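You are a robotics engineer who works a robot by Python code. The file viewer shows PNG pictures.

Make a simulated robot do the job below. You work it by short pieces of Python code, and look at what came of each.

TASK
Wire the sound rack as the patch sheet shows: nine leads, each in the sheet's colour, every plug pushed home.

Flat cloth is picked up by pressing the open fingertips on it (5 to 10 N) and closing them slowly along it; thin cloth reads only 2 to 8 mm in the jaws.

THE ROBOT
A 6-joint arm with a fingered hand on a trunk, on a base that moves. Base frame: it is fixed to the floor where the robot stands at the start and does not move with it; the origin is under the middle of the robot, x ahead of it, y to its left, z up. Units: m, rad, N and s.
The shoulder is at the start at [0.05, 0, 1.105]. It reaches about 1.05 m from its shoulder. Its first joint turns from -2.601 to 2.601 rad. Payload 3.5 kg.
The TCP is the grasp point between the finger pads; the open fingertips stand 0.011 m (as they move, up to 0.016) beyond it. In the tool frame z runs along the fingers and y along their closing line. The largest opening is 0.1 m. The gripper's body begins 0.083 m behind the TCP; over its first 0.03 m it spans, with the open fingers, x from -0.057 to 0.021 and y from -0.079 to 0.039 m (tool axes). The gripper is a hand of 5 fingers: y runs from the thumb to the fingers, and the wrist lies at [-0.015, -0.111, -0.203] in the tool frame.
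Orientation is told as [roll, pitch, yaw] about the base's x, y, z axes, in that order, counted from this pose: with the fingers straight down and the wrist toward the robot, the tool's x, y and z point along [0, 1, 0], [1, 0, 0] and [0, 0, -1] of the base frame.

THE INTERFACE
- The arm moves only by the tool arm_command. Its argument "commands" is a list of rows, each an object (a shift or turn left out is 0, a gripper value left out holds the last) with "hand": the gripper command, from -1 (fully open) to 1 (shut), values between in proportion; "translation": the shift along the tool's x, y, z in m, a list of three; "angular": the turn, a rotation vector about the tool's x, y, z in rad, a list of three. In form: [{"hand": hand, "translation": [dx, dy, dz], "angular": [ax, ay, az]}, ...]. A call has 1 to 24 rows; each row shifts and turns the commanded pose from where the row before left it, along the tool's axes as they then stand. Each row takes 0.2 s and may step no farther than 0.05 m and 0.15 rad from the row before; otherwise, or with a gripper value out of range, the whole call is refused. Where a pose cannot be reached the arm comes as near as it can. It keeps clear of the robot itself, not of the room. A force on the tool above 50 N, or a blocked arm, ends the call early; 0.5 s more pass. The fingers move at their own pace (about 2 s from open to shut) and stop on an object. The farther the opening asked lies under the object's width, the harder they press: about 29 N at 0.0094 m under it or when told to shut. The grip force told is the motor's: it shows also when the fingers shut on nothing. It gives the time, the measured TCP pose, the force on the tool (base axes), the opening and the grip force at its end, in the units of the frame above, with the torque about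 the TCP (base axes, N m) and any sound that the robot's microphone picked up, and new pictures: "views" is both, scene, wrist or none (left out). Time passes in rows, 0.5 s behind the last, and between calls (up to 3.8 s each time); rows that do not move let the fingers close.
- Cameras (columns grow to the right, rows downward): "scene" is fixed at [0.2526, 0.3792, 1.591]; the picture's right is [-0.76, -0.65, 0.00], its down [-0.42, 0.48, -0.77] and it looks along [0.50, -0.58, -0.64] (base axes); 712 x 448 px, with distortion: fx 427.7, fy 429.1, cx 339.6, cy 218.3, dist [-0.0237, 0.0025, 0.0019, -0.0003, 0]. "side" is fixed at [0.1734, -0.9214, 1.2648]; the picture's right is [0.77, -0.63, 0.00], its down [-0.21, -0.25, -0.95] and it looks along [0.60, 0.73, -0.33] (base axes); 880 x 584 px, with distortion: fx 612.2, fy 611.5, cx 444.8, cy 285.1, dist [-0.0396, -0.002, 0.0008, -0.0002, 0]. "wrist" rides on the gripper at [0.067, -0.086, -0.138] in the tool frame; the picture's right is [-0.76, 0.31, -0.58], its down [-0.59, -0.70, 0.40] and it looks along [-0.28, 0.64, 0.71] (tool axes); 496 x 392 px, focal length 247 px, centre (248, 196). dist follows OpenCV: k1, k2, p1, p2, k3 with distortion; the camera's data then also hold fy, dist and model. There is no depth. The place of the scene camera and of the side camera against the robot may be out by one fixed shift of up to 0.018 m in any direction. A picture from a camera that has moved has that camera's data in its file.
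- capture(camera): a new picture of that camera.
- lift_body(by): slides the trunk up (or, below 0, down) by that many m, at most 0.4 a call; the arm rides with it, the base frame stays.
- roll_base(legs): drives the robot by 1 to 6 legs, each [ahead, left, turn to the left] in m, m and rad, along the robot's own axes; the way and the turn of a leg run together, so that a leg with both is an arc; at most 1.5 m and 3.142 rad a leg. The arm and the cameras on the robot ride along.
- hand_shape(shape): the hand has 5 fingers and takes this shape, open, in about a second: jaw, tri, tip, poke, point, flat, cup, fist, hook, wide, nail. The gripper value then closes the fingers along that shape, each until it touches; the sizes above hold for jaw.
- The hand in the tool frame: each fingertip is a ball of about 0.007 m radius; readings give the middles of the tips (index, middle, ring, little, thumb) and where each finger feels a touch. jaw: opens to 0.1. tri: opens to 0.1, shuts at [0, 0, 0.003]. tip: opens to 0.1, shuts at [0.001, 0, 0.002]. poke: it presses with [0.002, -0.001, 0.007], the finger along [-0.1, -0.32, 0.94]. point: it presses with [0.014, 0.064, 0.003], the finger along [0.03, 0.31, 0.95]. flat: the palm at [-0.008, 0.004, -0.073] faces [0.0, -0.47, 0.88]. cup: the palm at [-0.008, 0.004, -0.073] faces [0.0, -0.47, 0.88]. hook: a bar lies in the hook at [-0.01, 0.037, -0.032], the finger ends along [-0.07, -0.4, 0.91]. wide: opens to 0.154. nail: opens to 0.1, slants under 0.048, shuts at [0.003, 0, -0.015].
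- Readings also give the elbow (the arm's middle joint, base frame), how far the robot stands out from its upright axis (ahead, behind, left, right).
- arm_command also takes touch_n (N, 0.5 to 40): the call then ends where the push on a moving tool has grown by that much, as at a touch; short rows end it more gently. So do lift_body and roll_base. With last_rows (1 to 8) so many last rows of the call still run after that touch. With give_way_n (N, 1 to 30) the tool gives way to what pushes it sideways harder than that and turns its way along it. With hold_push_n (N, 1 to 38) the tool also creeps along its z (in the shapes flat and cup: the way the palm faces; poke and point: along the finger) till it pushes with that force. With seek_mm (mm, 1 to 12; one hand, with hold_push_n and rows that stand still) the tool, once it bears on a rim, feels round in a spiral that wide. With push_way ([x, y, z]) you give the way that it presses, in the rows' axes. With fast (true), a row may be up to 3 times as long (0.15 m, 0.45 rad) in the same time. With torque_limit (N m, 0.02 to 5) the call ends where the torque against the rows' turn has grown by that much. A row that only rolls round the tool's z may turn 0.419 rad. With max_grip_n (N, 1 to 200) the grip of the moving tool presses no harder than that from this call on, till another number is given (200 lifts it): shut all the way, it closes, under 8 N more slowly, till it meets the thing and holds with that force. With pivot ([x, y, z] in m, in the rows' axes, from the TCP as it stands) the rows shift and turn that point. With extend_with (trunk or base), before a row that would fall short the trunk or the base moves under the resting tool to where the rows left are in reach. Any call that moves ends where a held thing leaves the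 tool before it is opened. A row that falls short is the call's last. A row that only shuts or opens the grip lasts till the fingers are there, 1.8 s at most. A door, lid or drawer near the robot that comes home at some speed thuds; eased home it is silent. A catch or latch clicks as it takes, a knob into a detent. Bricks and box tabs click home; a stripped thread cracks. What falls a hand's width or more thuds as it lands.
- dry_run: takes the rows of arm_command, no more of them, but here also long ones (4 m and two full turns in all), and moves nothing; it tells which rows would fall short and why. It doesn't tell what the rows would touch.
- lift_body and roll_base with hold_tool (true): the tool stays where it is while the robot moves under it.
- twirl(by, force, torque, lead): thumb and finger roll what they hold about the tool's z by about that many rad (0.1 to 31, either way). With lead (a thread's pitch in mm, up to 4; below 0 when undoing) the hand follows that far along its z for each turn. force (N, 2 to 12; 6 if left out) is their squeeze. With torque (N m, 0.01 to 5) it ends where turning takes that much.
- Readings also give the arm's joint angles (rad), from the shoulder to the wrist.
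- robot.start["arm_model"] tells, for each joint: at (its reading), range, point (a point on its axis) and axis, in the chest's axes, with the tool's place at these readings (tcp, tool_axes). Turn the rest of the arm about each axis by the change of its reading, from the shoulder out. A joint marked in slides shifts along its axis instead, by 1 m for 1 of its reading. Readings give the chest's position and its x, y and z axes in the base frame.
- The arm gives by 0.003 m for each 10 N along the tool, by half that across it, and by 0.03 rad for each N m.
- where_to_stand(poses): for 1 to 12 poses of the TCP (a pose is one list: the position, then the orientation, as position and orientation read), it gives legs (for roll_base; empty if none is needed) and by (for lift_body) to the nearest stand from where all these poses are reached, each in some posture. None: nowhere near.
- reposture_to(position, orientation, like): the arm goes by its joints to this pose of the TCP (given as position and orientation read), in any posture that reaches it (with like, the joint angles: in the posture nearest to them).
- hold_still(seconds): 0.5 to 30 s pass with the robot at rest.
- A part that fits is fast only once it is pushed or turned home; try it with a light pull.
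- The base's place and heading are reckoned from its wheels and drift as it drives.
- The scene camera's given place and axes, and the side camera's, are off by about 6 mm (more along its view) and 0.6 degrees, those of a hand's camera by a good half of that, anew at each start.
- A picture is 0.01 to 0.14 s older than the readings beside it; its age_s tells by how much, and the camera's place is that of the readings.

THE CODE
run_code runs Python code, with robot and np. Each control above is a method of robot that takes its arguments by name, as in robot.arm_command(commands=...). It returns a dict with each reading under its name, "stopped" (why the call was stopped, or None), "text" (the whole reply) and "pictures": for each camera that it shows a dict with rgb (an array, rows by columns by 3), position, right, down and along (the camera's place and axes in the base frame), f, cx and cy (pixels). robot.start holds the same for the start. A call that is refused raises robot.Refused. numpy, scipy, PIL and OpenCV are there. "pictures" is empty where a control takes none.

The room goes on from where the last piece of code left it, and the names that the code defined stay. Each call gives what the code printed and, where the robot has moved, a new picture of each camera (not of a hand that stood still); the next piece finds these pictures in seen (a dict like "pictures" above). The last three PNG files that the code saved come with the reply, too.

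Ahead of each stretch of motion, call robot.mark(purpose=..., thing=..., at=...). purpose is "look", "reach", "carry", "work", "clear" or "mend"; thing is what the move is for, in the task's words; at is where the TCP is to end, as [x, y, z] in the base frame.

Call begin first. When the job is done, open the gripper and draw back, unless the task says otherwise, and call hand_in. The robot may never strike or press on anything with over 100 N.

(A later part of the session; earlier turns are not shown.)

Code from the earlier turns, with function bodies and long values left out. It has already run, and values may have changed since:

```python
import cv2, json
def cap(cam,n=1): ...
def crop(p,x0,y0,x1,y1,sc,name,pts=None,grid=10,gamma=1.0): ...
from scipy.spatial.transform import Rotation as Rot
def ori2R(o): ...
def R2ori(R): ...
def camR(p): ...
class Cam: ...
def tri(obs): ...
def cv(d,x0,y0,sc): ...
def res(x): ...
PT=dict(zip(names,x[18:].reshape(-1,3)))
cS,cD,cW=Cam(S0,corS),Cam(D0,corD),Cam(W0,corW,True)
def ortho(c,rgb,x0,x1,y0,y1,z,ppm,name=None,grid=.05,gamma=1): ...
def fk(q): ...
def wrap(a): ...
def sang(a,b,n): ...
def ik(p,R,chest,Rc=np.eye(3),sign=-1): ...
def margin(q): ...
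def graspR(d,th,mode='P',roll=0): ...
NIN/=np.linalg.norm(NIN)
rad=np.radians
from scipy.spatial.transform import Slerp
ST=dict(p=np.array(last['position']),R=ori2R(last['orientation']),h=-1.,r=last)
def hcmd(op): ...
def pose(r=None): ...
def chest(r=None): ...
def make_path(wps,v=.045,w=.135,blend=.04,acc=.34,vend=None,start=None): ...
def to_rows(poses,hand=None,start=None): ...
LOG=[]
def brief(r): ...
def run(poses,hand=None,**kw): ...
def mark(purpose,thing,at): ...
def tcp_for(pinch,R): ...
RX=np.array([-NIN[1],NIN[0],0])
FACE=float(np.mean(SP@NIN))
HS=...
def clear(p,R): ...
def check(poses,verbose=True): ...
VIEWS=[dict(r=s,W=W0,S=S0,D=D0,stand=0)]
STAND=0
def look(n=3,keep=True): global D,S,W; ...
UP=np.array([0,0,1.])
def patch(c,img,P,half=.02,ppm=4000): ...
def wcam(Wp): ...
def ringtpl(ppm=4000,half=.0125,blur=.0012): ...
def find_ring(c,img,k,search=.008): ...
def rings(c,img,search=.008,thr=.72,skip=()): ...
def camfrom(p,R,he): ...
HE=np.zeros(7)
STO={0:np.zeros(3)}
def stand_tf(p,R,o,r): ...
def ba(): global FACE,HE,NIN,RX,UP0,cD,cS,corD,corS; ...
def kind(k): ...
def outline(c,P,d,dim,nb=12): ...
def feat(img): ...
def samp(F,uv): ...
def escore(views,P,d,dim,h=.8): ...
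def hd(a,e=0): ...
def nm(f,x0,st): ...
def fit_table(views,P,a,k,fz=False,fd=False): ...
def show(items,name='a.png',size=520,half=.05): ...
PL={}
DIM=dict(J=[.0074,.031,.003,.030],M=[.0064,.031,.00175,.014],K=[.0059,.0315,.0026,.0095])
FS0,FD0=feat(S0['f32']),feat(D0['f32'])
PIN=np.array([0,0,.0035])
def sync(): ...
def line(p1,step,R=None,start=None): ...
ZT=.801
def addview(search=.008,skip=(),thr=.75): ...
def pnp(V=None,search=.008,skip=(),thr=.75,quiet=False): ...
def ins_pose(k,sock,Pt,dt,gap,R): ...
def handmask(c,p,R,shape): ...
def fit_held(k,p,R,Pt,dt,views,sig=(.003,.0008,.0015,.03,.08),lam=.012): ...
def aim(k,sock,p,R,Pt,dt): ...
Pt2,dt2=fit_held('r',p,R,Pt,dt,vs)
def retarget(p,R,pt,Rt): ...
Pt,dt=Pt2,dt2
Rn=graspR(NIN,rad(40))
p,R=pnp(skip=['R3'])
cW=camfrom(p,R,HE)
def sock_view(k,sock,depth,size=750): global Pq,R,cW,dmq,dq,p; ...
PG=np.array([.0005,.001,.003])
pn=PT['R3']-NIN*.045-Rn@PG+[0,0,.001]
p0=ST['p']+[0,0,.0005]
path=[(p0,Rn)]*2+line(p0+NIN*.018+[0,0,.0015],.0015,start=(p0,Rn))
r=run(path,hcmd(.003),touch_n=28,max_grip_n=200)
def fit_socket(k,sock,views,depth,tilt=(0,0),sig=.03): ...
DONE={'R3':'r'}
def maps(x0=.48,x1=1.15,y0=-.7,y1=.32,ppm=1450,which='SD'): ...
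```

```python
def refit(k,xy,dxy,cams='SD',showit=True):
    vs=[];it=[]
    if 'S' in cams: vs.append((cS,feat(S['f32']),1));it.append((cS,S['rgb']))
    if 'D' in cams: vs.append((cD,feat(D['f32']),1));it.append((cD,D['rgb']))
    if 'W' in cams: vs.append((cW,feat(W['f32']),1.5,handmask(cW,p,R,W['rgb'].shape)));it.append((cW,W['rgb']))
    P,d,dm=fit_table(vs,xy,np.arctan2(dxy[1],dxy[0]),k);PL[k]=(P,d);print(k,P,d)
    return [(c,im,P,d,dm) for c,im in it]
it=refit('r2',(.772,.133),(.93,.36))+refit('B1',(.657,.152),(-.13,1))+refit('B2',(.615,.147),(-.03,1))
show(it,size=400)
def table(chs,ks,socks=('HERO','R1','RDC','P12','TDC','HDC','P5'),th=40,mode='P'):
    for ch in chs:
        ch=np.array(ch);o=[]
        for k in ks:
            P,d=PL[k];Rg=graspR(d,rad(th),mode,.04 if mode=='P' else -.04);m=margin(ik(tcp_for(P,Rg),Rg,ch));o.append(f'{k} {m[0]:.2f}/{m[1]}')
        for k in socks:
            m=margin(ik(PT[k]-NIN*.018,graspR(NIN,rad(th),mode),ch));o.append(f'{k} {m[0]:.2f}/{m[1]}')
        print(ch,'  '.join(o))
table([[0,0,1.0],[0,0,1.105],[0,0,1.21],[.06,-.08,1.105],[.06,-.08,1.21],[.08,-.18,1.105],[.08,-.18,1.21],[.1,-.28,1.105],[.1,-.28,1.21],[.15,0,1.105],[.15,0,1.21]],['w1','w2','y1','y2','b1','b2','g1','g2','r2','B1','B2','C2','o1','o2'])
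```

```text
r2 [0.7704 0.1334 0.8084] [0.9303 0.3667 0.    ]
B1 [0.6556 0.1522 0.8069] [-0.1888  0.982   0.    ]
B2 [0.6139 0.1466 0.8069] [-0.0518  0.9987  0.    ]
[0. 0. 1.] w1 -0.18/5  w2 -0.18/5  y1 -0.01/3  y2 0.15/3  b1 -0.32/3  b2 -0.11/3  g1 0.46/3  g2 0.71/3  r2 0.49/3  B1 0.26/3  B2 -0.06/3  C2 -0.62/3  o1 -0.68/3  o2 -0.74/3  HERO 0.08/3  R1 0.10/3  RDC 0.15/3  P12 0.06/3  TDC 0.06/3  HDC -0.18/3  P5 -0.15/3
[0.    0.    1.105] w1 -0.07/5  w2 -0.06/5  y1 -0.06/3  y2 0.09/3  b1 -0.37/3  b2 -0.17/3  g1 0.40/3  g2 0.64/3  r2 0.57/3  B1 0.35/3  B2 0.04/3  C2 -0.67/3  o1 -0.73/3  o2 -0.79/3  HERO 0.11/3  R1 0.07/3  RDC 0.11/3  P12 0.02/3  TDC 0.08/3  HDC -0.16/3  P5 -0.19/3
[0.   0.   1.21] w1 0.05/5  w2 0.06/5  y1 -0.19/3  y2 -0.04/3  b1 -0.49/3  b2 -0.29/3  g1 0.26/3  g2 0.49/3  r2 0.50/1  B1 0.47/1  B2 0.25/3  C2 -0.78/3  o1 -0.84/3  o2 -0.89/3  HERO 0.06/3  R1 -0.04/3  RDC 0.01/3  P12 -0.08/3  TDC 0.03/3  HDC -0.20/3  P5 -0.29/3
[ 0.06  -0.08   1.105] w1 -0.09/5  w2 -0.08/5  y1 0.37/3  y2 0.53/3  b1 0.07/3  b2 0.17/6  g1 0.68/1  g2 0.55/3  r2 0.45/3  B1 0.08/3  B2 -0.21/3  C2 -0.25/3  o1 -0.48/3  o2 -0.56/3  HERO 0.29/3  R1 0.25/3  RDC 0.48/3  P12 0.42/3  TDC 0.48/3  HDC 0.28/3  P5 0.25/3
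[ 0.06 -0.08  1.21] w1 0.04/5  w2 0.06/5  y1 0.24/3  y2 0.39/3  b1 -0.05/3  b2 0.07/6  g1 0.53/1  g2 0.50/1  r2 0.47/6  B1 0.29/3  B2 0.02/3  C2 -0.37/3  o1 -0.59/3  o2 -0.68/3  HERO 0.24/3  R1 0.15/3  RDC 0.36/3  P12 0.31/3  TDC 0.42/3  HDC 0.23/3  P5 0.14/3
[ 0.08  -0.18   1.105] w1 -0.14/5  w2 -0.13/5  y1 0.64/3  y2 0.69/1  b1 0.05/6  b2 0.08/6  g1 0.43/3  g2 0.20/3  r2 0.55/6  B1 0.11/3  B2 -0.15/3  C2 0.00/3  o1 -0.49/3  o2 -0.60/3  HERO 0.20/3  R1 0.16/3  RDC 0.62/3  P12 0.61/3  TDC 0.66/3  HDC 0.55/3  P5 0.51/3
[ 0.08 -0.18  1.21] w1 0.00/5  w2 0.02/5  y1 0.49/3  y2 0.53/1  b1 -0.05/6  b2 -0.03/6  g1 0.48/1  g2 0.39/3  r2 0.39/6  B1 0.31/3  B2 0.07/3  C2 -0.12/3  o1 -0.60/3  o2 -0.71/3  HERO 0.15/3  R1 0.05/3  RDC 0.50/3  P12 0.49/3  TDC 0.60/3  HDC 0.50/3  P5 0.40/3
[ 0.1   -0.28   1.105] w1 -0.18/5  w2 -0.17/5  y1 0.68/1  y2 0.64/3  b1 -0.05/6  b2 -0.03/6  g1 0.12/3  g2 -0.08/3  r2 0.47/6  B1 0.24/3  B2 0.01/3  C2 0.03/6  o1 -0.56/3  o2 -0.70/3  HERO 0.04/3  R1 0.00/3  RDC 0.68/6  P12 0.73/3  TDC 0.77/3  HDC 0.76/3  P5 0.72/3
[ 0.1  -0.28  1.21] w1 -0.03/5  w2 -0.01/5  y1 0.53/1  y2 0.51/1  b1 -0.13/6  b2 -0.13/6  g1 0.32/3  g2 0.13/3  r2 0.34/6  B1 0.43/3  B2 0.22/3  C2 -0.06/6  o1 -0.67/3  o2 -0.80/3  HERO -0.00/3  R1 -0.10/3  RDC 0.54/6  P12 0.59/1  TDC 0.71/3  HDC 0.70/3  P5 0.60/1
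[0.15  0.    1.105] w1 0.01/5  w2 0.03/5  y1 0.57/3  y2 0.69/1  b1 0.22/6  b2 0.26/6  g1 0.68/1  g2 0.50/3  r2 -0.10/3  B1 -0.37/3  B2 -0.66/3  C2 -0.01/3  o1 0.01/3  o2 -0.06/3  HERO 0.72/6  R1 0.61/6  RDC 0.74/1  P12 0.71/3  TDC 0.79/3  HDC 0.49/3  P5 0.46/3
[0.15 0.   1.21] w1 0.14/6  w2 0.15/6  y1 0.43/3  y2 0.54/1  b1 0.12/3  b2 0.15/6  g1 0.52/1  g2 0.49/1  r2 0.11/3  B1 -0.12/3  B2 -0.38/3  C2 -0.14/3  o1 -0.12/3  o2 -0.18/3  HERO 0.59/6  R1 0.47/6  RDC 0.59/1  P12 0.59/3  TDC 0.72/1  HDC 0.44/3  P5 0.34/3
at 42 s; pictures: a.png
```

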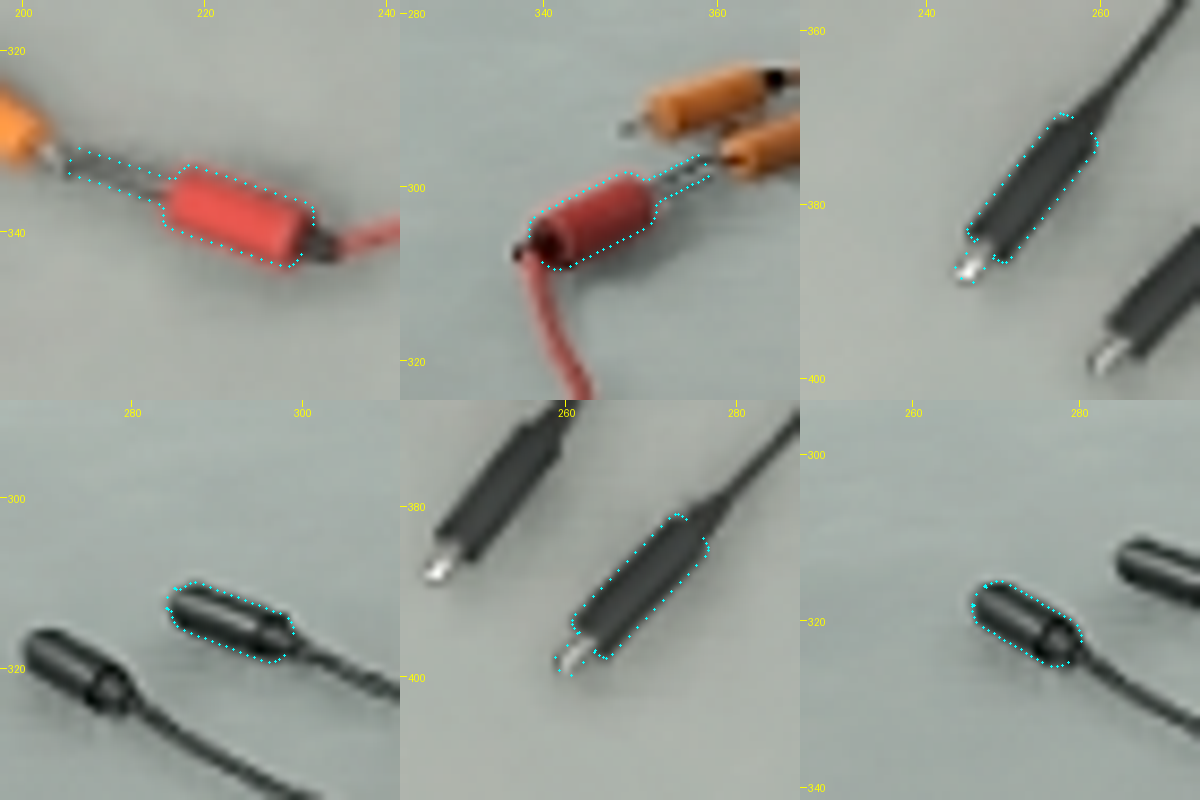

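```python
def rawpose(r): return np.array(r['position']),ori2R(r['orientation'])
def tpose(r=None):
    r=r or ST['r']; return stand_tf(*rawpose(r),STO[STAND],r)
def chest(r=None):
    r=r or ST['r']; return stand_tf(np.array(r['chest position']),np.array(r['chest axes']).T,STO[STAND],r)
def brief(r):
    p,R=tpose(r)
    print('t',r['time'],'stop:',(r['stopped'] or '-')[:75],'| p',p,'err',((p-ST['p'])*1e3).round(1),'F',r['contact_force'],'open',r['opening'],'grip',r['finger_force'])
    known=('time','position','orientation','contact_force','wrist_torque','opening','finger_force','shape','fingertips','joint','elbow','trunk travel','robot x','stands out','chest','stopped')
    for l in r['text'].split('\n'):
        if not l.startswith(known): print('   ',l)
def run(poses,hand=None,**kw):
    rows=to_rows(poses,hand); n=len(rows); k=-(-n//24); cuts=[round(i*n/k) for i in range(k+1)]
    for a,b in zip(cuts[:-1],cuts[1:]):
        pts=[(ST['p'],ST['R'])]+poses[a:b]
        r=robot.arm_command(commands=rows[a:b],**kw); ST['r']=r; ST['p'],ST['R']=poses[b-1]; LOG.append(r)
        brief(r)
        if r['stopped']:
            pm,Rm=tpose(r); ST['p'],ST['R']=pm,Rm
            if "row's line" in r['stopped'] and 'give_way_n' not in kw:
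                best=None
                for (p0,_),(p1,R1) in zip(pts[:-1],pts[1:]):
                    e=p1-p0;t=np.clip((pm-p0)@e/max(e@e,1e-12),0,1);q=p0+t*e
                    if best is None or np.linalg.norm(q-pm)<best[0]: best=(np.linalg.norm(q-pm),q,R1)
                ST['p'],ST['R']=best[1],best[2]
            break
    return r
def trunk(by,hold=False):
    r=robot.lift_body(by=by,**(dict(hold_tool=True) if hold else {})); ST['r']=r; LOG.append(r)
    if not hold: ST['p']=ST['p']+[0,0,by]
    brief(r); return r
def drive(dx,dy,turn=0):
    global STAND
    r=robot.roll_base(legs=[[dx,dy,turn]]); ST['r']=r; LOG.append(r)
    STO[STAND+1]=STO[STAND].copy(); STAND+=1; ST['p'],ST['R']=tpose(); brief(r); print(r['robot x, y, heading']); return r
p0=ST['p'].copy()
path=make_path([(p0-NIN*.025+[0,0,.002],Rn),(p0-NIN*.14+[0,0,.025],Rn)],v=.04,blend=.02,acc=.25);check(path)
mark('clear','red lead, first plug',path[-1][0])
r=run(path,[hcmd(.003)]+[hcmd(.026)]*(len(path)-1))
mark('reach','white lead, first plug',ST['p']+[.055,-.08,.10])
trunk(.10)
drive(.055,-.08)
look()
crop(W,0,0,496,392,2.5,'a.png',grid=20);
```

```text
7 rows; margin 0.267 (joint 3, row 0) max step [0.01 0.   0.   0.04 0.01 0.01 0.01] end [-0.09  1.45  0.    0.15 -0.87 -1.04  2.25] | table 0.058 (0, 9) rack 0.028 (0, 1)
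t 43.7 stop: - | p [ 0.8059 -0.0645  0.8826] err [ 0.4 -2.8  0.4] F [0.0, 0.3, -0.3] open 0.0249 grip 0.0
t 45.6 stop: - | p [ 0.8068 -0.0624  0.9807] err [ 1.3 -0.7 -1.5] F [0.2, 0.1, -1.1] open 0.0249 grip 0.2
t 47.0 stop: - | p [ 0.8608 -0.1446  0.9807] err [0. 0. 0.] F [0.6, 0.3, 0.6] open 0.0249 grip 0.0
[0.0537, -0.0802, -0.002]
at 47 s; pictures: scene, wrist, side, a.png
```

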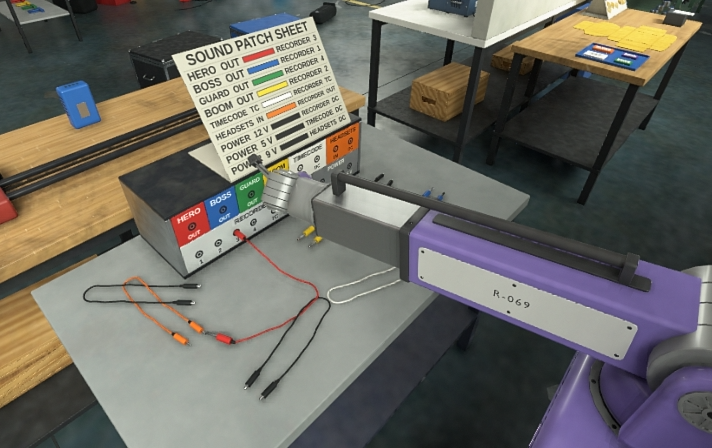

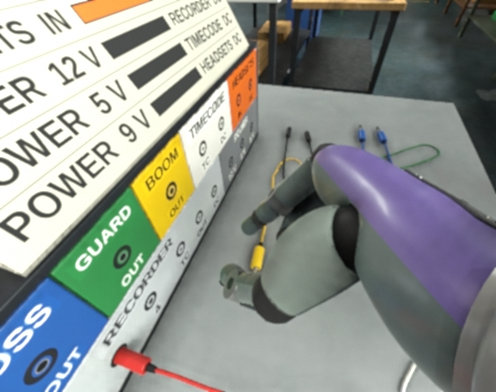

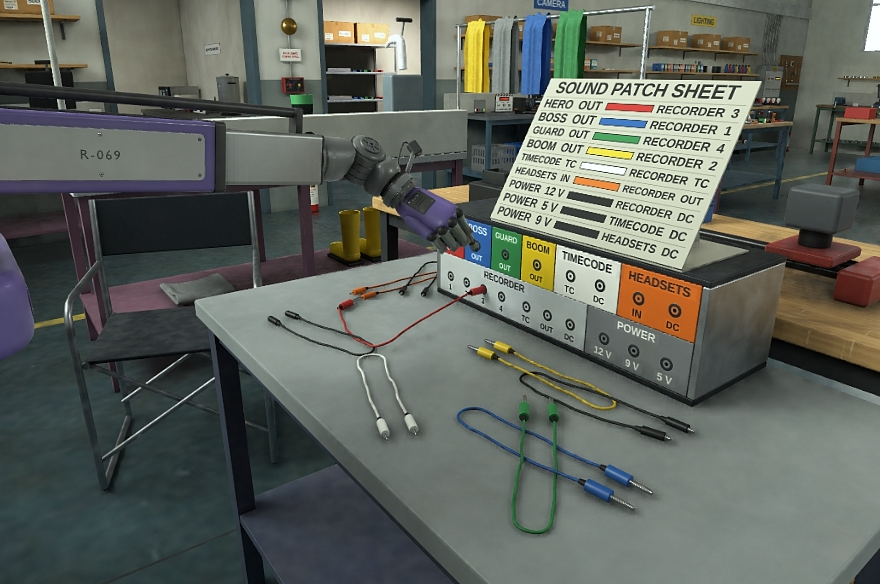

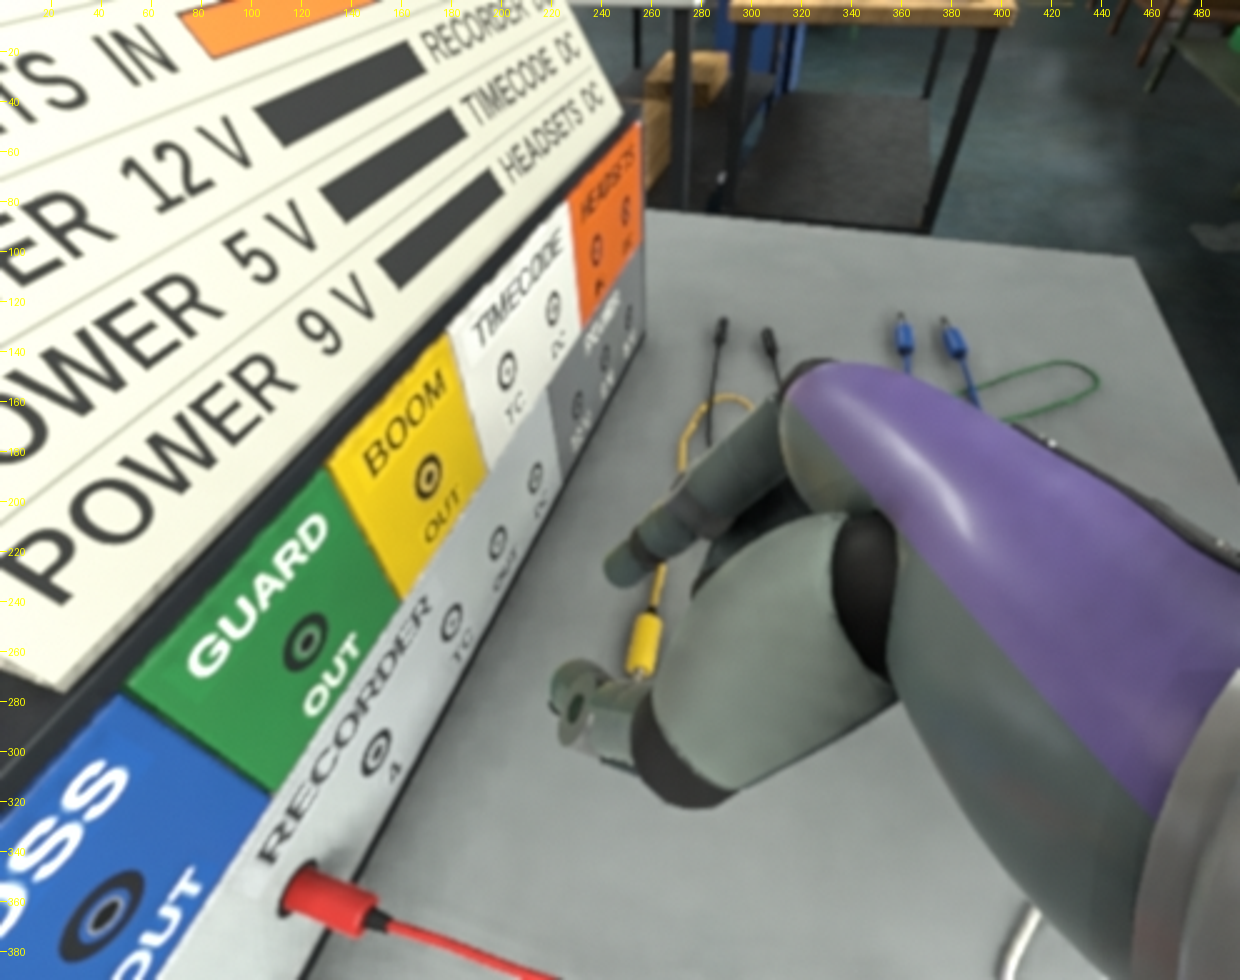

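```python
print(addview(search=.012,skip=list(DONE)))
ba()
p,R=pnp(skip=list(DONE));cW=camfrom(p,R,HE);ST['p'],ST['R']=p,R
ZT=.8003
it=refit('w1',PL['w1'][0],PL['w1'][1])
def gpose(k,th=40,along=-.001):
    P,d=PL[k];Rg=graspR(d,rad(th),roll=.04)
    pg=tcp_for(P+d*along,Rg);pg[2]=ZT+.0098+(Rg@PIN)[2]*-1-.0005
    return pg,Rg
def slerp(Ra,Rb,t): return Slerp([0,1],Rot.from_matrix([Ra,Rb]))(t).as_matrix()
for th in(40,35):
    pg,Rg=gpose('w1',th);print(pg)
    los=Rg@np.array([.067,-.086,-.141])/.178
    path=make_path([(pg+los*.03+[.03,.02,.04],slerp(ST['R'],Rg,.92)),(pg+los*.03,Rg)]);check(path);check(path+[(pg,Rg)])
print(robot.dry_run(commands=to_rows(path+[(pg,Rg)])[:24])['text'])
show(it,size=400)
```

```text
['GUARD', 'BOOM', 'TTC', 'TDC', 'R4', 'RTC', 'ROUT', 'RDC']
rms 0.39 S [-0.0115 -0.0038 -0.0046 -0.0068  0.0003 -0.0061] D [-0.011  -0.0107 -0.0001  0.0028  0.002  -0.0015] 
HE [ 0.0025  0.002  -0.0007 -0.0018  0.0012 -0.0044  0.0001] NIN [ 0.999  -0.0445  0.    ] R3 [ 0.9747 -0.0705  0.852 ] HDC [ 0.9554 -0.5021  0.9401] {0: array([0., 0., 0.]), 1: array([-0.0008,  0.0017, -0.0018])}
view errors mm/mrad
 [[-0.2 -0.1 -0.4  1.2 -0.5 -1.8]
 [ 1.2  0.8 -0.6  0.3 -2.5  0.3]
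 [ 0.3 -0.2  0.4 -1.5 -1.  -1.8]
 [-0.5 -1.5 -0.2 -1.1 -1.  -0.4]
 [-0.5 -0.2 -0.8  2.3  0.9  2.2]
 [-0.  -0.5  0.1  0.6  0.9  0.8]
 [ 1.   0.2  1.   0.2  0.5 -0.8]
 [-0.5  0.5 -0.1 -0.7 -0.2  0.4]
 [ 0.5 -0.7 -1.3 -0.5 -0.6 -0.1]
 [ 0.1 -0.8  0.3 -1.   0.3  0.7]
 [ 0.3  0.8  0.2  0.   1.2 -0.5]
 [ 0.1  0.4 -0.2  0.  -0.1  0.3]
 [-0.1 -0.2 -0.5  1.5  0.3  1. ]
 [-0.3  0.3  0.7  0.7  0.8 -0.6]
 [-0.9  0.6  0.1 -0.9 -0.7  0.3]
 [-0.   0.   1.7 -0.1  0.1 -0.1]]
pnp 8 rings; shift [-0.   0.   1.8 -0.   0.1  0. ] rms px 0.04 bad []
w1 [ 0.5991 -0.3289  0.8067] [-0.3963 -0.9181  0.    ]
[ 0.6003 -0.3259  0.8123]
17 rows; margin -0.102 (joint 6, row 10) max step [0.04 0.03 0.   0.01 0.06 0.1  6.2 ] end [ 0.23  1.27  0.    0.24 -0.47 -2.02 -2.75] | table 0.038 (16, 10) rack 0.106 (0, 1)
18 rows; margin -0.102 (joint 6, row 10) max step [0.04 0.04 0.   0.01 0.06 0.1  6.2 ] end [ 0.24  1.23  0.    0.23 -0.46 -1.98 -2.74] | table 0.012 (17, 10) rack 0.106 (0, 1)
[ 0.6002 -0.3261  0.8125]
17 rows; margin -0.132 (joint 6, row 11) max step [0.05 0.03 0.   0.01 0.06 0.1  6.2 ] end [ 0.26  1.28  0.    0.23 -0.41 -2.   -2.8 ] | table 0.044 (16, 11) rack 0.106 (0, 1)
18 rows; margin -0.132 (joint 6, row 11) max step [0.05 0.04 0.   0.01 0.06 0.1  6.2 ] end [ 0.26  1.24  0.    0.22 -0.41 -1.96 -2.79] | table 0.018 (17, 11) rack 0.106 (0, 1)
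would fall short: row 11, 12, 13, 14, 15, 16, 17 (row 11: joint 6 at its end (1 is at the shoulder); short by 0.01 m and 0.07 rad; another posture of the arm reaches the last pose; with extend_with the robot looks for a place from which the rows are in reach)
fingertips at the last pose, as now bent (base frame): [[0.582, -0.32, 0.808], [0.621, -0.307, 0.834], [0.632, -0.292, 0.832], [0.636, -0.281, 0.834], [0.62, -0.336, 0.81]]
at 47 s; pictures: scene, wrist, side, a.png
```

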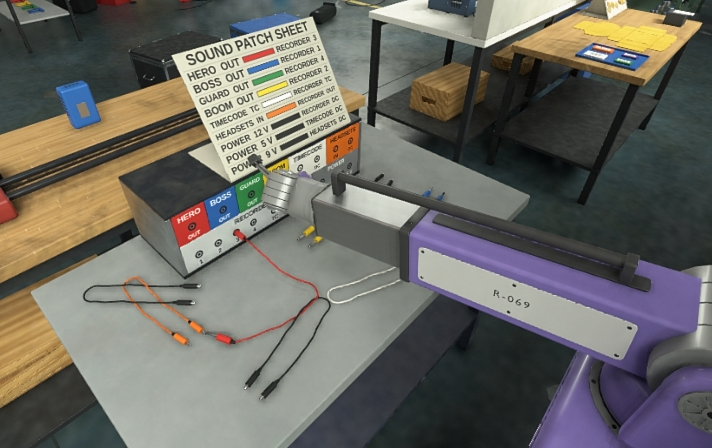

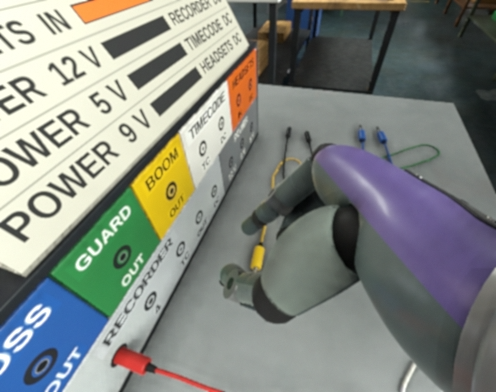

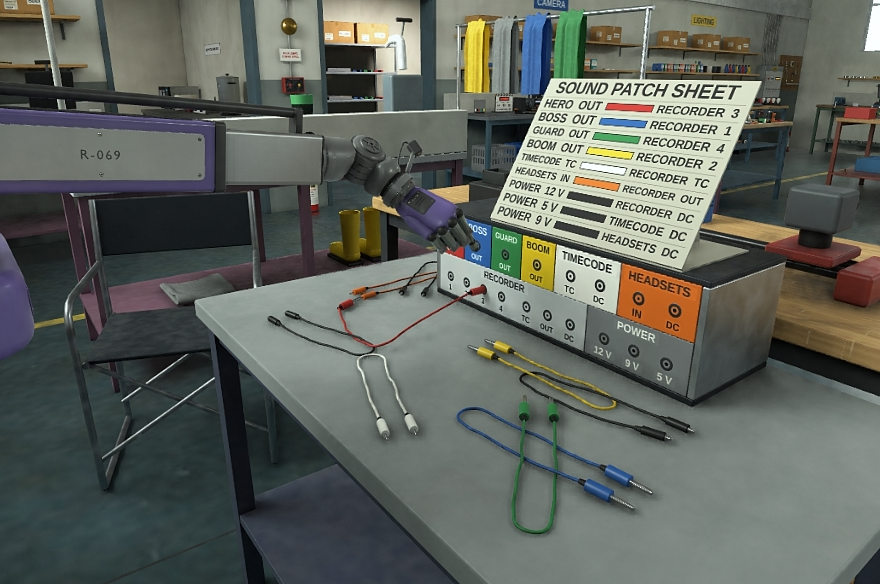

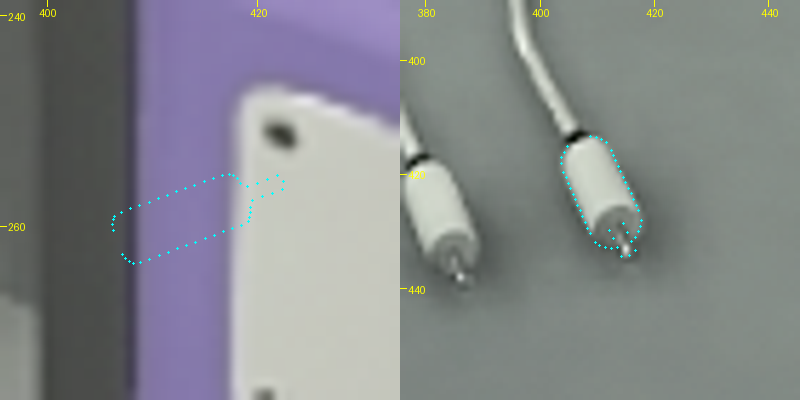

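```python
def refit0(k):
    P,d=PL[k];P,d,dm=fit_table([(cS,FS0,1),(cD,FD0,1)],P,np.arctan2(d[1],d[0]),k);PL[k]=(P,d);print(k,P,d)
for k in('y1','y2','g1','g2','b1','b2','w1','w2','C1','C2','o1','o2','A1','A2'): refit0(k)
def approach_path(k,via=(),th=40,along=-.001,hover=.003,rise=.045):
    pg,Rg=gpose(k,th,along); return make_path(list(via)+[(pg+[0,0,rise],Rg),(pg+[0,0,hover],Rg)],blend=.022,acc=.25),pg,Rg
path,pg,Rg=approach_path('y1');check(path)
```

```text
y1 [ 0.8749 -0.2319  0.8077] [-0.0031  1.      0.    ]
y2 [ 0.8353 -0.231   0.8077] [-0.0273  0.9996  0.    ]
g1 [ 0.7728 -0.4366  0.8077] [0.7029 0.7113 0.    ]
g2 [ 0.7429 -0.408   0.8077] [0.7405 0.6721 0.    ]
b1 [ 0.7223 -0.5857  0.8077] [ 0.1024 -0.9947  0.    ]
b2 [ 0.6803 -0.5874  0.8077] [ 0.1392 -0.9903  0.    ]
w1 [ 0.5984 -0.3304  0.8067] [-0.3765 -0.9264  0.    ]
w2 [ 0.5618 -0.3147  0.8067] [-0.3879 -0.9217  0.    ]
C1 [ 0.8847 -0.5672  0.8062] [ 0.043  -0.9991  0.    ]
C2 [ 0.839  -0.5578  0.8062] [ 0.2706 -0.9627  0.    ]
o1 [0.8406 0.1545 0.8067] [-0.9937 -0.1118  0.    ]
o2 [0.8404 0.1945 0.8067] [-0.9802 -0.1979  0.    ]
A1 [0.9514 0.0959 0.8062] [-0.7588 -0.6514  0.    ]
A2 [0.9192 0.1341 0.8062] [-0.7674 -0.6412  0.    ]
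16 rows; margin 0.220 (joint 3, row 15) max step [0.05 0.03 0.   0.03 0.31 0.13 0.39] end [ 0.42  1.26  0.    0.29  0.95 -1.05 -0.58] | table 0.015 (15, 10) rack 0.046 (14, 3)
at 47 s; pictures: none, as the robot has not moved
```

```python
NAME=dict(r='red',b='blue',g='green',y='yellow',w='white',o='orange',A='black',B='black',C='black')
SN=dict(HERO='HERO OUT',BOSS='BOSS OUT',GUARD='GUARD OUT',BOOM='BOOM OUT',TTC='TIMECODE TC',TDC='TIMECODE DC',HIN='HEADSETS IN',HDC='HEADSETS DC',R1='RECORDER 1',R2='RECORDER 2',R3='RECORDER 3',R4='RECORDER 4',RTC='RECORDER TC',ROUT='RECORDER OUT',RDC='RECORDER DC',P12='POWER 12 V',P9='POWER 9 V',P5='POWER 5 V')
def thing(k): return f"{NAME[k[0]]} lead, {'second' if k[0] in DONE.values() else 'first'} plug"
def locate(skip=()):
    global p,R,cW
    look();p,R=pnp(skip=list(DONE)+list(skip));cW=camfrom(p,R,HE);print('true-cmd mm',((p-ST['p'])*1e3).round(1),'mrad',(Rot.from_matrix(R@ST['R'].T).as_rotvec()*1e3).round(0))
def over(k):
    """at the hover: where the plug lies against the pinch"""
    locate();P0,d0=PL[k]
    P,d,dm=fit_table([(cW,feat(W['f32']),1,handmask(cW,p,R,W['rgb'].shape))],P0,np.arctan2(d0[1],d0[0]),k)
    pin=p+R@PIN;side=np.cross(UP,d0)
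    for nm_,Q,dd in(('planned',P0,d0),('seen',P,d)): print(nm_,'plug from pinch along/left/up mm',(np.array([(Q-pin)@d0,(Q-pin)@side,(Q-pin)[2]])*1e3).round(1),'turn',round(float(dd@side),3))
    tp=np.array(ST['r']['fingertips'])@R.T+p
    show([(cW,W['rgb'],P0,d0,dm,tp[[0,4]]),(cW,W['rgb'],P,d,dm,tp[[0,4]])],size=600,half=.05);return P,d
mark('reach',thing('y1'),pg)
run(path,hcmd(.026));Ps,ds=over('y1')
```

```text
t 50.7 stop: - | p [ 0.8764 -0.235   0.8154] err [1.3 0.2 0.1] F [-0.1, 0.0, 0.0] open 0.0245 grip 0.0
pnp 6 rings; shift [ 0.8 -0.5 -0.   1.1  1.3 -1.3] rms px 0.06 bad []
true-cmd mm [ 2.1 -0.3  0.1] mrad [ 5.  0. -2.]
planned plug from pinch along/left/up mm [ 1.3  2.1 -5. ] turn -0.0
seen plug from pinch along/left/up mm [ 2.2  1.8 -5. ] turn 0.027
at 51 s; pictures: scene, wrist, side, a.png
```

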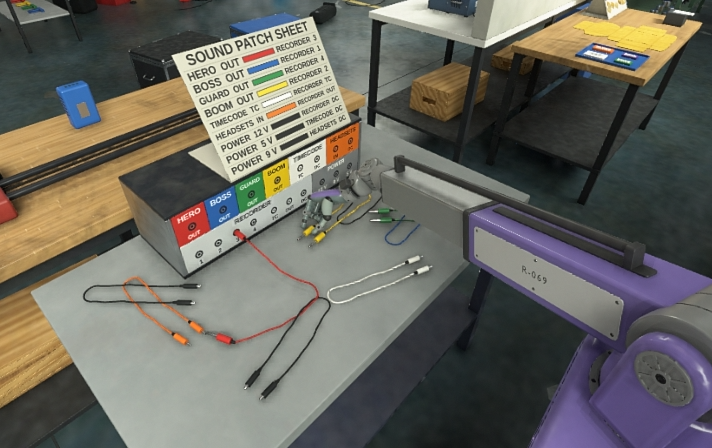

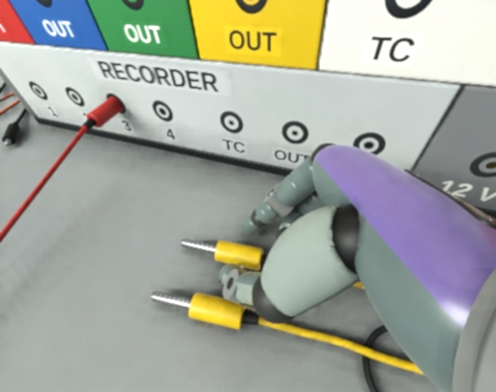

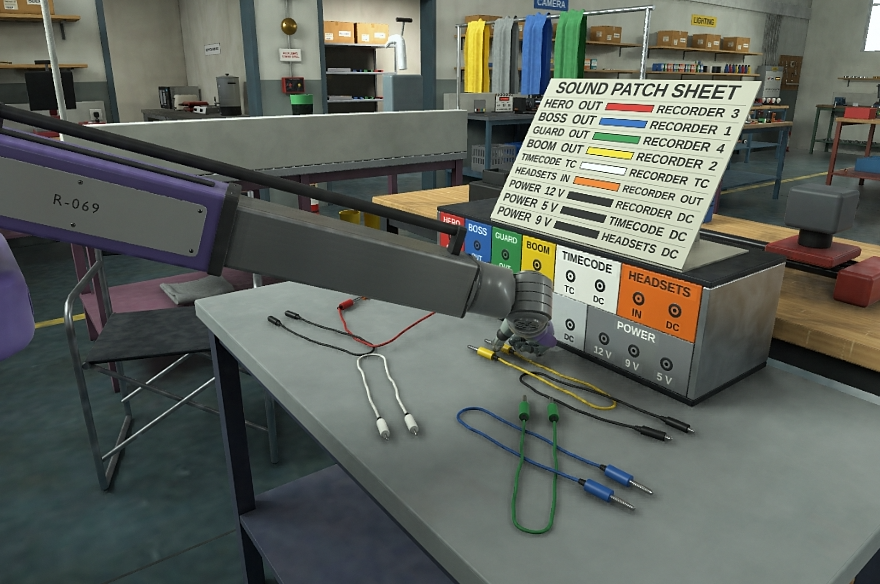

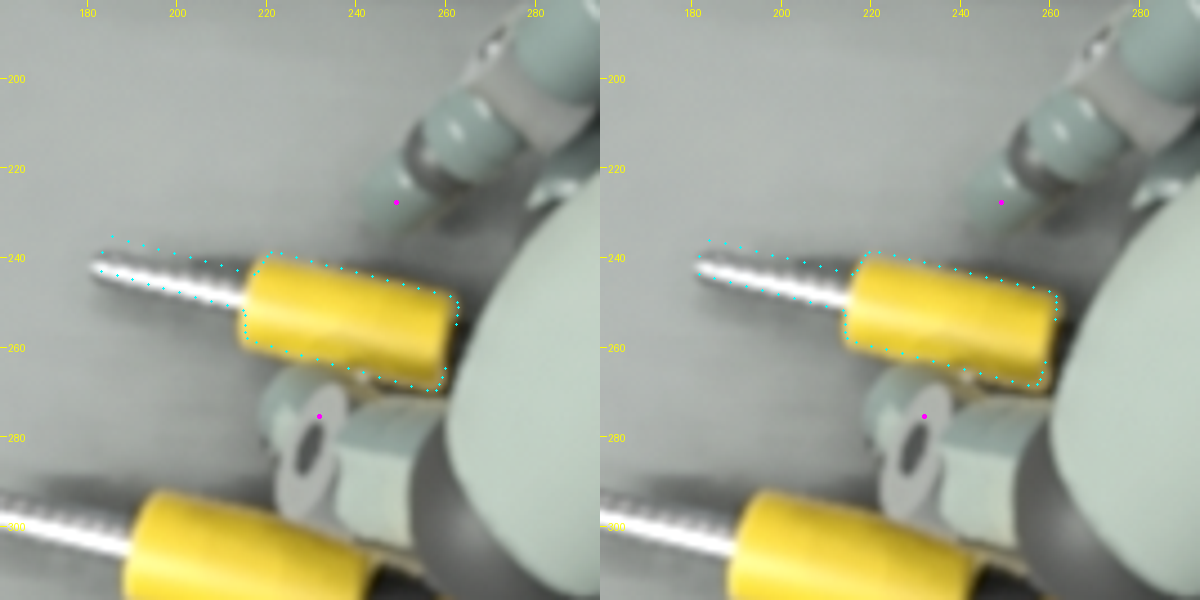

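```python
HELD={}
def grab(k,P,d,along=-.001,grip=7,press=4):
    global Pt,dt
    th=np.arcsin(-0+np.clip((ST['R'][:,2])@d,-1,1))
    Rg=graspR(d,th,roll=.04); tgt=P+d*along+np.cross(UP,d)*.0007-Rg@PIN; tgt[2]=p[2]-.002
    p1,R1=retarget(p,R,tgt,Rg)
    down=[float(v) for v in R1.T@[0,0,-1.]]
    mark('reach',thing(k),tgt-[0,0,.001])
    r=run([(p1,R1)]*5,[hcmd(.026)]*3+[1,1],hold_push_n=press,push_way=down,max_grip_n=grip)
    print('tips',r['fingertips'][0],r['fingertips'][4])
    locate(); ST['p']=(p+tpose()[0])/2-[0,0,.0008]; ST['R']=R.copy()
    Pn=P.copy(); side=np.cross(UP,d); Pn=Pn+side*((p+R@[0,.0009,.003]-Pn)@side)
    Pt,dt=R.T@(Pn-p),R.T@d; print('in hand',Pt,dt); HELD.update(k=k,W=W)
    return r
def plugclear(poses,k=None):
    """least gap from the hand (and the held plug) to the seated plugs, and from the held pin to the rack"""
    m=9;mp=9
    for q,Rq in poses:
        C=HS[:,:3]@Rq.T+q; rr=HS[:,3]
        if k:
            dm=DIM[kind(k)];E=q+(Pt+np.array([-.02,0,.012,dm[1]/2+dm[3]])[:,None]*dt)@Rq.T
            C=np.vstack([C,E]);rr=np.r_[rr,.005,.008,.008,.003]
            if -.56<E[-1][1]<.10: mp=min(mp,FACE-E[-1]@NIN)
        for sk in DONE:
            e=C-PT[sk];t=np.clip(-e@NIN,0,.036);m=min(m,(np.linalg.norm(e+t[:,None]*NIN,axis=1)-rr-.008).min())
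    print('gap to seated plugs %.3f, pin to rack %.3f'%(m,mp))
def carry_path(k,sock,via=(),lift=.04,gap=.010,th=40,front=.03,v=.035,w=.11,roll=.04):
    pi_,Ri=ins_pose(k,sock,Pt,dt,gap,graspR(NIN,rad(th),roll=roll))
    wps=[(ST['p']+[0,0,lift],ST['R'])]+[(np.array(a[0],float),slerp(ST['R'],Ri,a[1]) if np.isscalar(a[1]) else a[1]) for a in via]+[(pi_-NIN*front+[0,0,.004],Ri),(pi_,Ri)]
    path=make_path(wps,v=v,w=w,blend=.03,acc=.2);check(path);plugclear(path,k);return path
r=grab('y1',(Ps+PL['y1'][0])/2,PL['y1'][1])
show([(cW,W['rgb'],p+R@Pt,R@dt,DIM['J'])],size=600)
path=carry_path('y1','R2',via=[((.85,-.07,.885),.75)],lift=.05)
```

```text
t 52.2 stop: - | p [ 0.873  -0.2343  0.8117] err [ 0.6  0.1 -1.6] F [-2.1, -0.2, 4.3] open 0.0172 grip 0.0
    mean force: [-0.69, -0.1, 3.03]
    touch: [[-0.0051, 0.0223, 0.0088], -, -, -, [-0.0041, -0.0122, 0.0118]]
tips [0.001, 0.0177, 0.0045] [0.0013, -0.0121, 0.0046]
pnp 6 rings; shift [ 1.1 -0.2 -0.1  0.5 -0.3 -0.4] rms px 0.03 bad []
true-cmd mm [ 1.7 -0.1 -1.7] mrad [-2.  2. -4.]
in hand [-0.0001  0.001   0.0049] [ 0.7707 -0.0022  0.6372]
22 rows; margin 0.241 (joint 3, row 0) max step [0.06 0.02 0.   0.03 0.31 0.11 0.38] end [-0.26  1.3   0.    0.25 -0.92 -1.08  2.5 ] | table 0.018 (0, 10) rack 0.048 (0, 3)
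gap to seated plugs 0.025, pin to rack 0.010
at 54 s; pictures: scene, wrist, side, a.png
```

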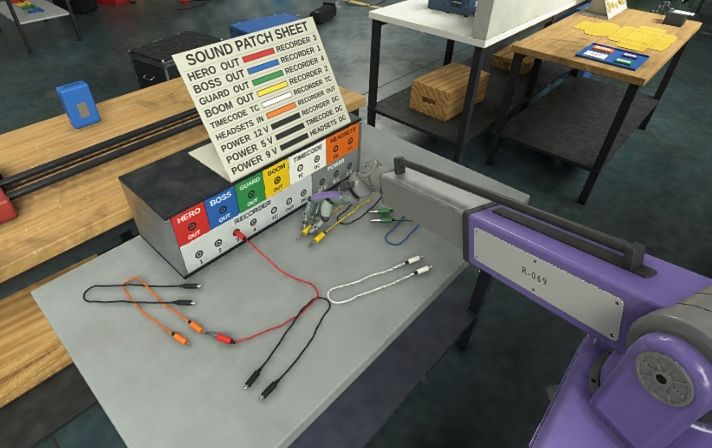

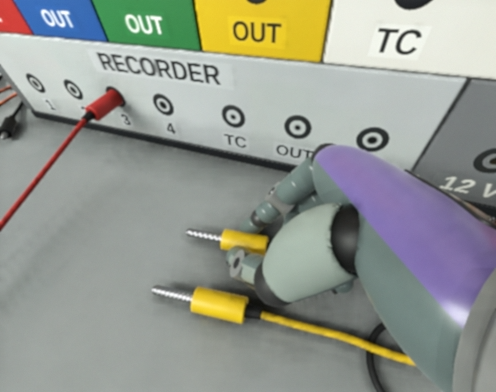

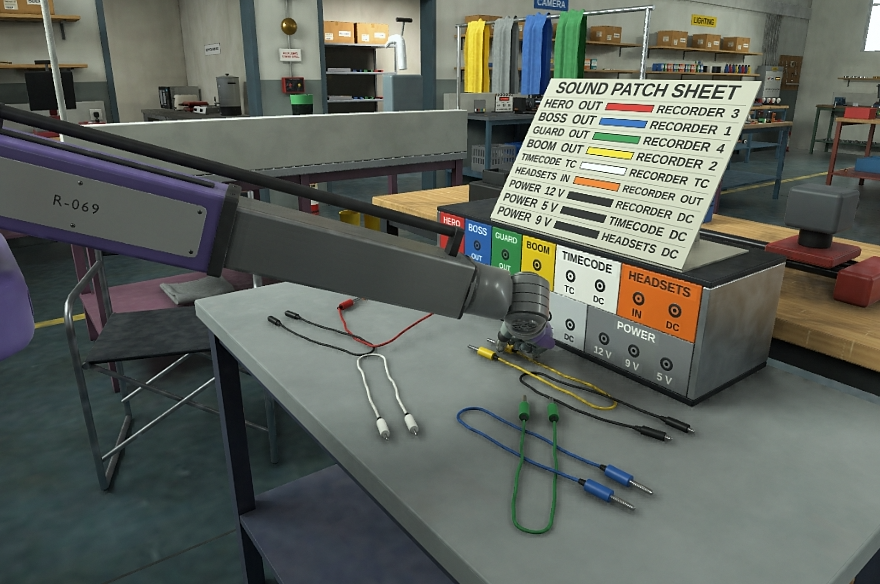

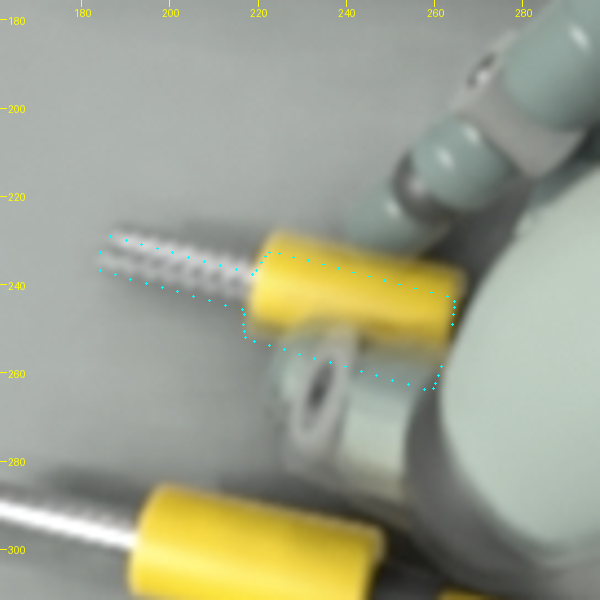

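```python
VIEWS.pop();locate()
show([(cW,W['rgb'],p+R@Pt,R@dt,DIM['J']),(cS,S['rgb'],p+R@Pt,R@dt,DIM['J']),(cD,D['rgb'],p+R@Pt,R@dt,DIM['J'])],size=520,half=.04)
```

```text
pnp 6 rings; shift [ 2.2 -0.3 -0.2  0.  -0.3  0.3] rms px 0.04 bad []
true-cmd mm [ 1.6 -0.2  0.6] mrad [-0.  0. -1.]
at 54 s; pictures: a.png
```

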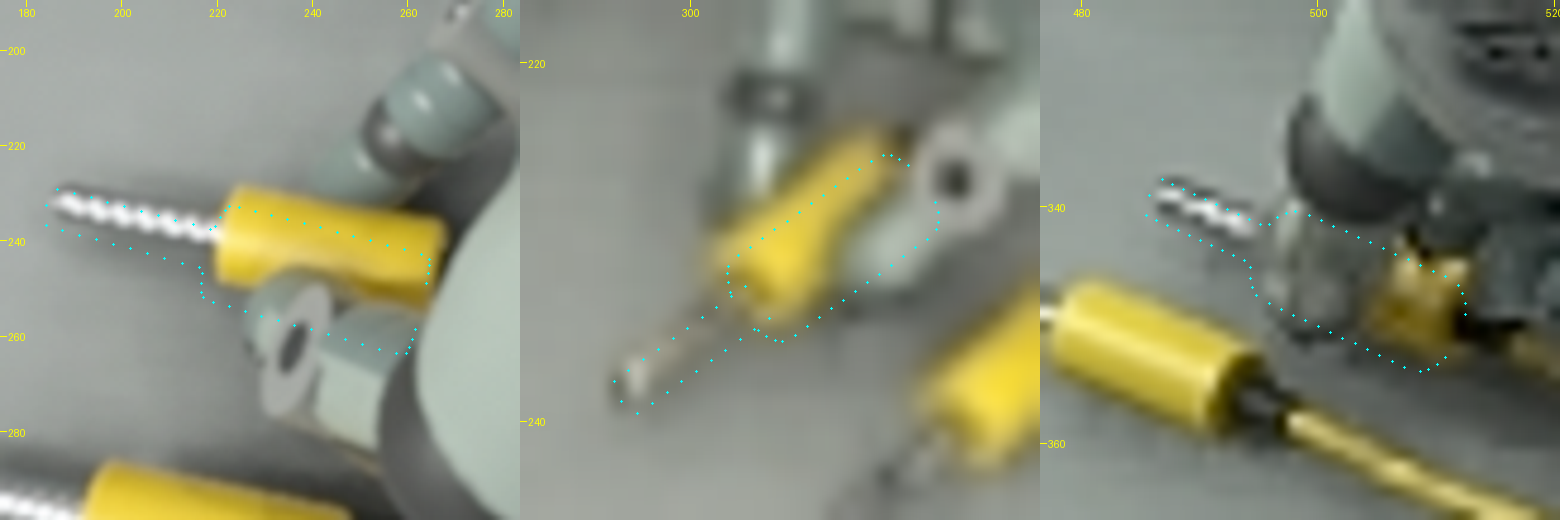

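```python
P,d,dm=fit_table([(cW,feat(W['f32']),1,handmask(cW,p,R,W['rgb'].shape))],p+R@(Pt+[0,.004,0]),np.arctan2(*(R@dt)[1::-1])+.08,'y1')
Pt,dt=R.T@(P-p),R.T@d;print(Pt,dt);ST['p']=ST['p']+[.001,0,0]
path=carry_path('y1','R2',via=[((.85,-.07,.885),.75)],lift=.05)
mark('carry',thing('y1')+' to '+SN['R2'],path[-1][0])
r=run(path);print('tips',r['fingertips'][0],r['fingertips'][4])
def sidemask(c,p,R,shape):
    m=np.ones(shape[:2],np.float32);t=np.array(ST['r']['fingertips'])
    ch=[(t[0],.007),((t[0]+[.002,.028,-.035])/2,.0075),((.002,.028,-.035),.009),(t[1],.008),((-.01,.028,-.036),.009),((-.01,.01,-.04),.009),((-.027,.028,-.04),.009),((.006,.028,-.055),.009),((-.01,.028,-.06),.009),((-.027,.028,-.06),.009)]
    for q,r_ in ch:
        Q=p+R@np.array(q);u=c.proj(Q);cv2.circle(m,(int(round(u[0])),int(round(u[1]))),int(round(r_*c.fx/np.linalg.norm(Q-c.t))),0,-1)
    return m
def before(k,sock,side=True,sig=(.003,.0008,.0012,.04,.06)):
    global Pt2,dt2
    locate();t=np.array(ST['r']['fingertips']);P0=Pt.copy();P0[1]=(t[0,1]+t[4,1])/2+.0009
    vs=[(cW,feat(W['f32']),1,handmask(cW,p,R,W['rgb'].shape))]
    if side: vs.append((cD,feat(D['f32']),1,sidemask(cD,p,R,D['rgb'].shape)))
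    Pt2,dt2=fit_held(k,p,R,P0,dt,vs,sig);aim(k,sock,p,R,Pt2,dt2)
    eu=np.cross(dt2,[0,1,0]);eu*=np.sign((R@eu)[2]);print('plug',Pt2,dt2,'under the tips by %.1f mm'%(((t[0]+t[4])/2-Pt2)@eu*1e3))
    show([(c,im['rgb'],p+R@Pt2,R@dt2,DIM[kind(k)],[PT[sock]]) for c,im in((cW,W),(cD,D))],size=750,half=.045)
before('y1','R2')
```

```text
[-0.0005  0.0063  0.0041] [ 0.7677 -0.0618  0.6378]
22 rows; margin 0.237 (joint 3, row 0) max step [0.06 0.02 0.   0.03 0.31 0.12 0.39] end [-0.27  1.3   0.    0.26 -0.92 -1.14  2.54] | table 0.018 (0, 10) rack 0.046 (21, 1)
gap to seated plugs 0.030, pin to rack 0.010
t 58.5 stop: - | p [ 0.9186 -0.0073  0.8549] err [-1.5 -0.5 -0.8] F [0.7, -0.1, -0.5] open 0.0103 grip 3.4
    touch: [[-0.0015, 0.0137, 0.0039], -, -, -, [0.001, -0.002, 0.0053]]
tips [-0.0001, 0.0179, 0.0037] [0.0005, -0.0087, 0.0023]
pnp 6 rings; shift [-0.  -0.4  0.  -0.   0.2 -1.1] rms px 0.02 bad []
true-cmd mm [-1.5 -0.9 -0.8] mrad [ 0. -4.  3.]
held: along/side/up mm [ 1.2  0.3 -3.2] yaw/pitch [-0.043  0.14 ]
tip: gap 10.7 left 1.5 up 2.5 mm; axis left 0.040 up 0.144
plug [-0.0016  0.0057  0.0074] [ 0.8457 -0.1037  0.5234] under the tips by 4.7 mm
at 59 s; pictures: scene, wrist, side, a.png
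```

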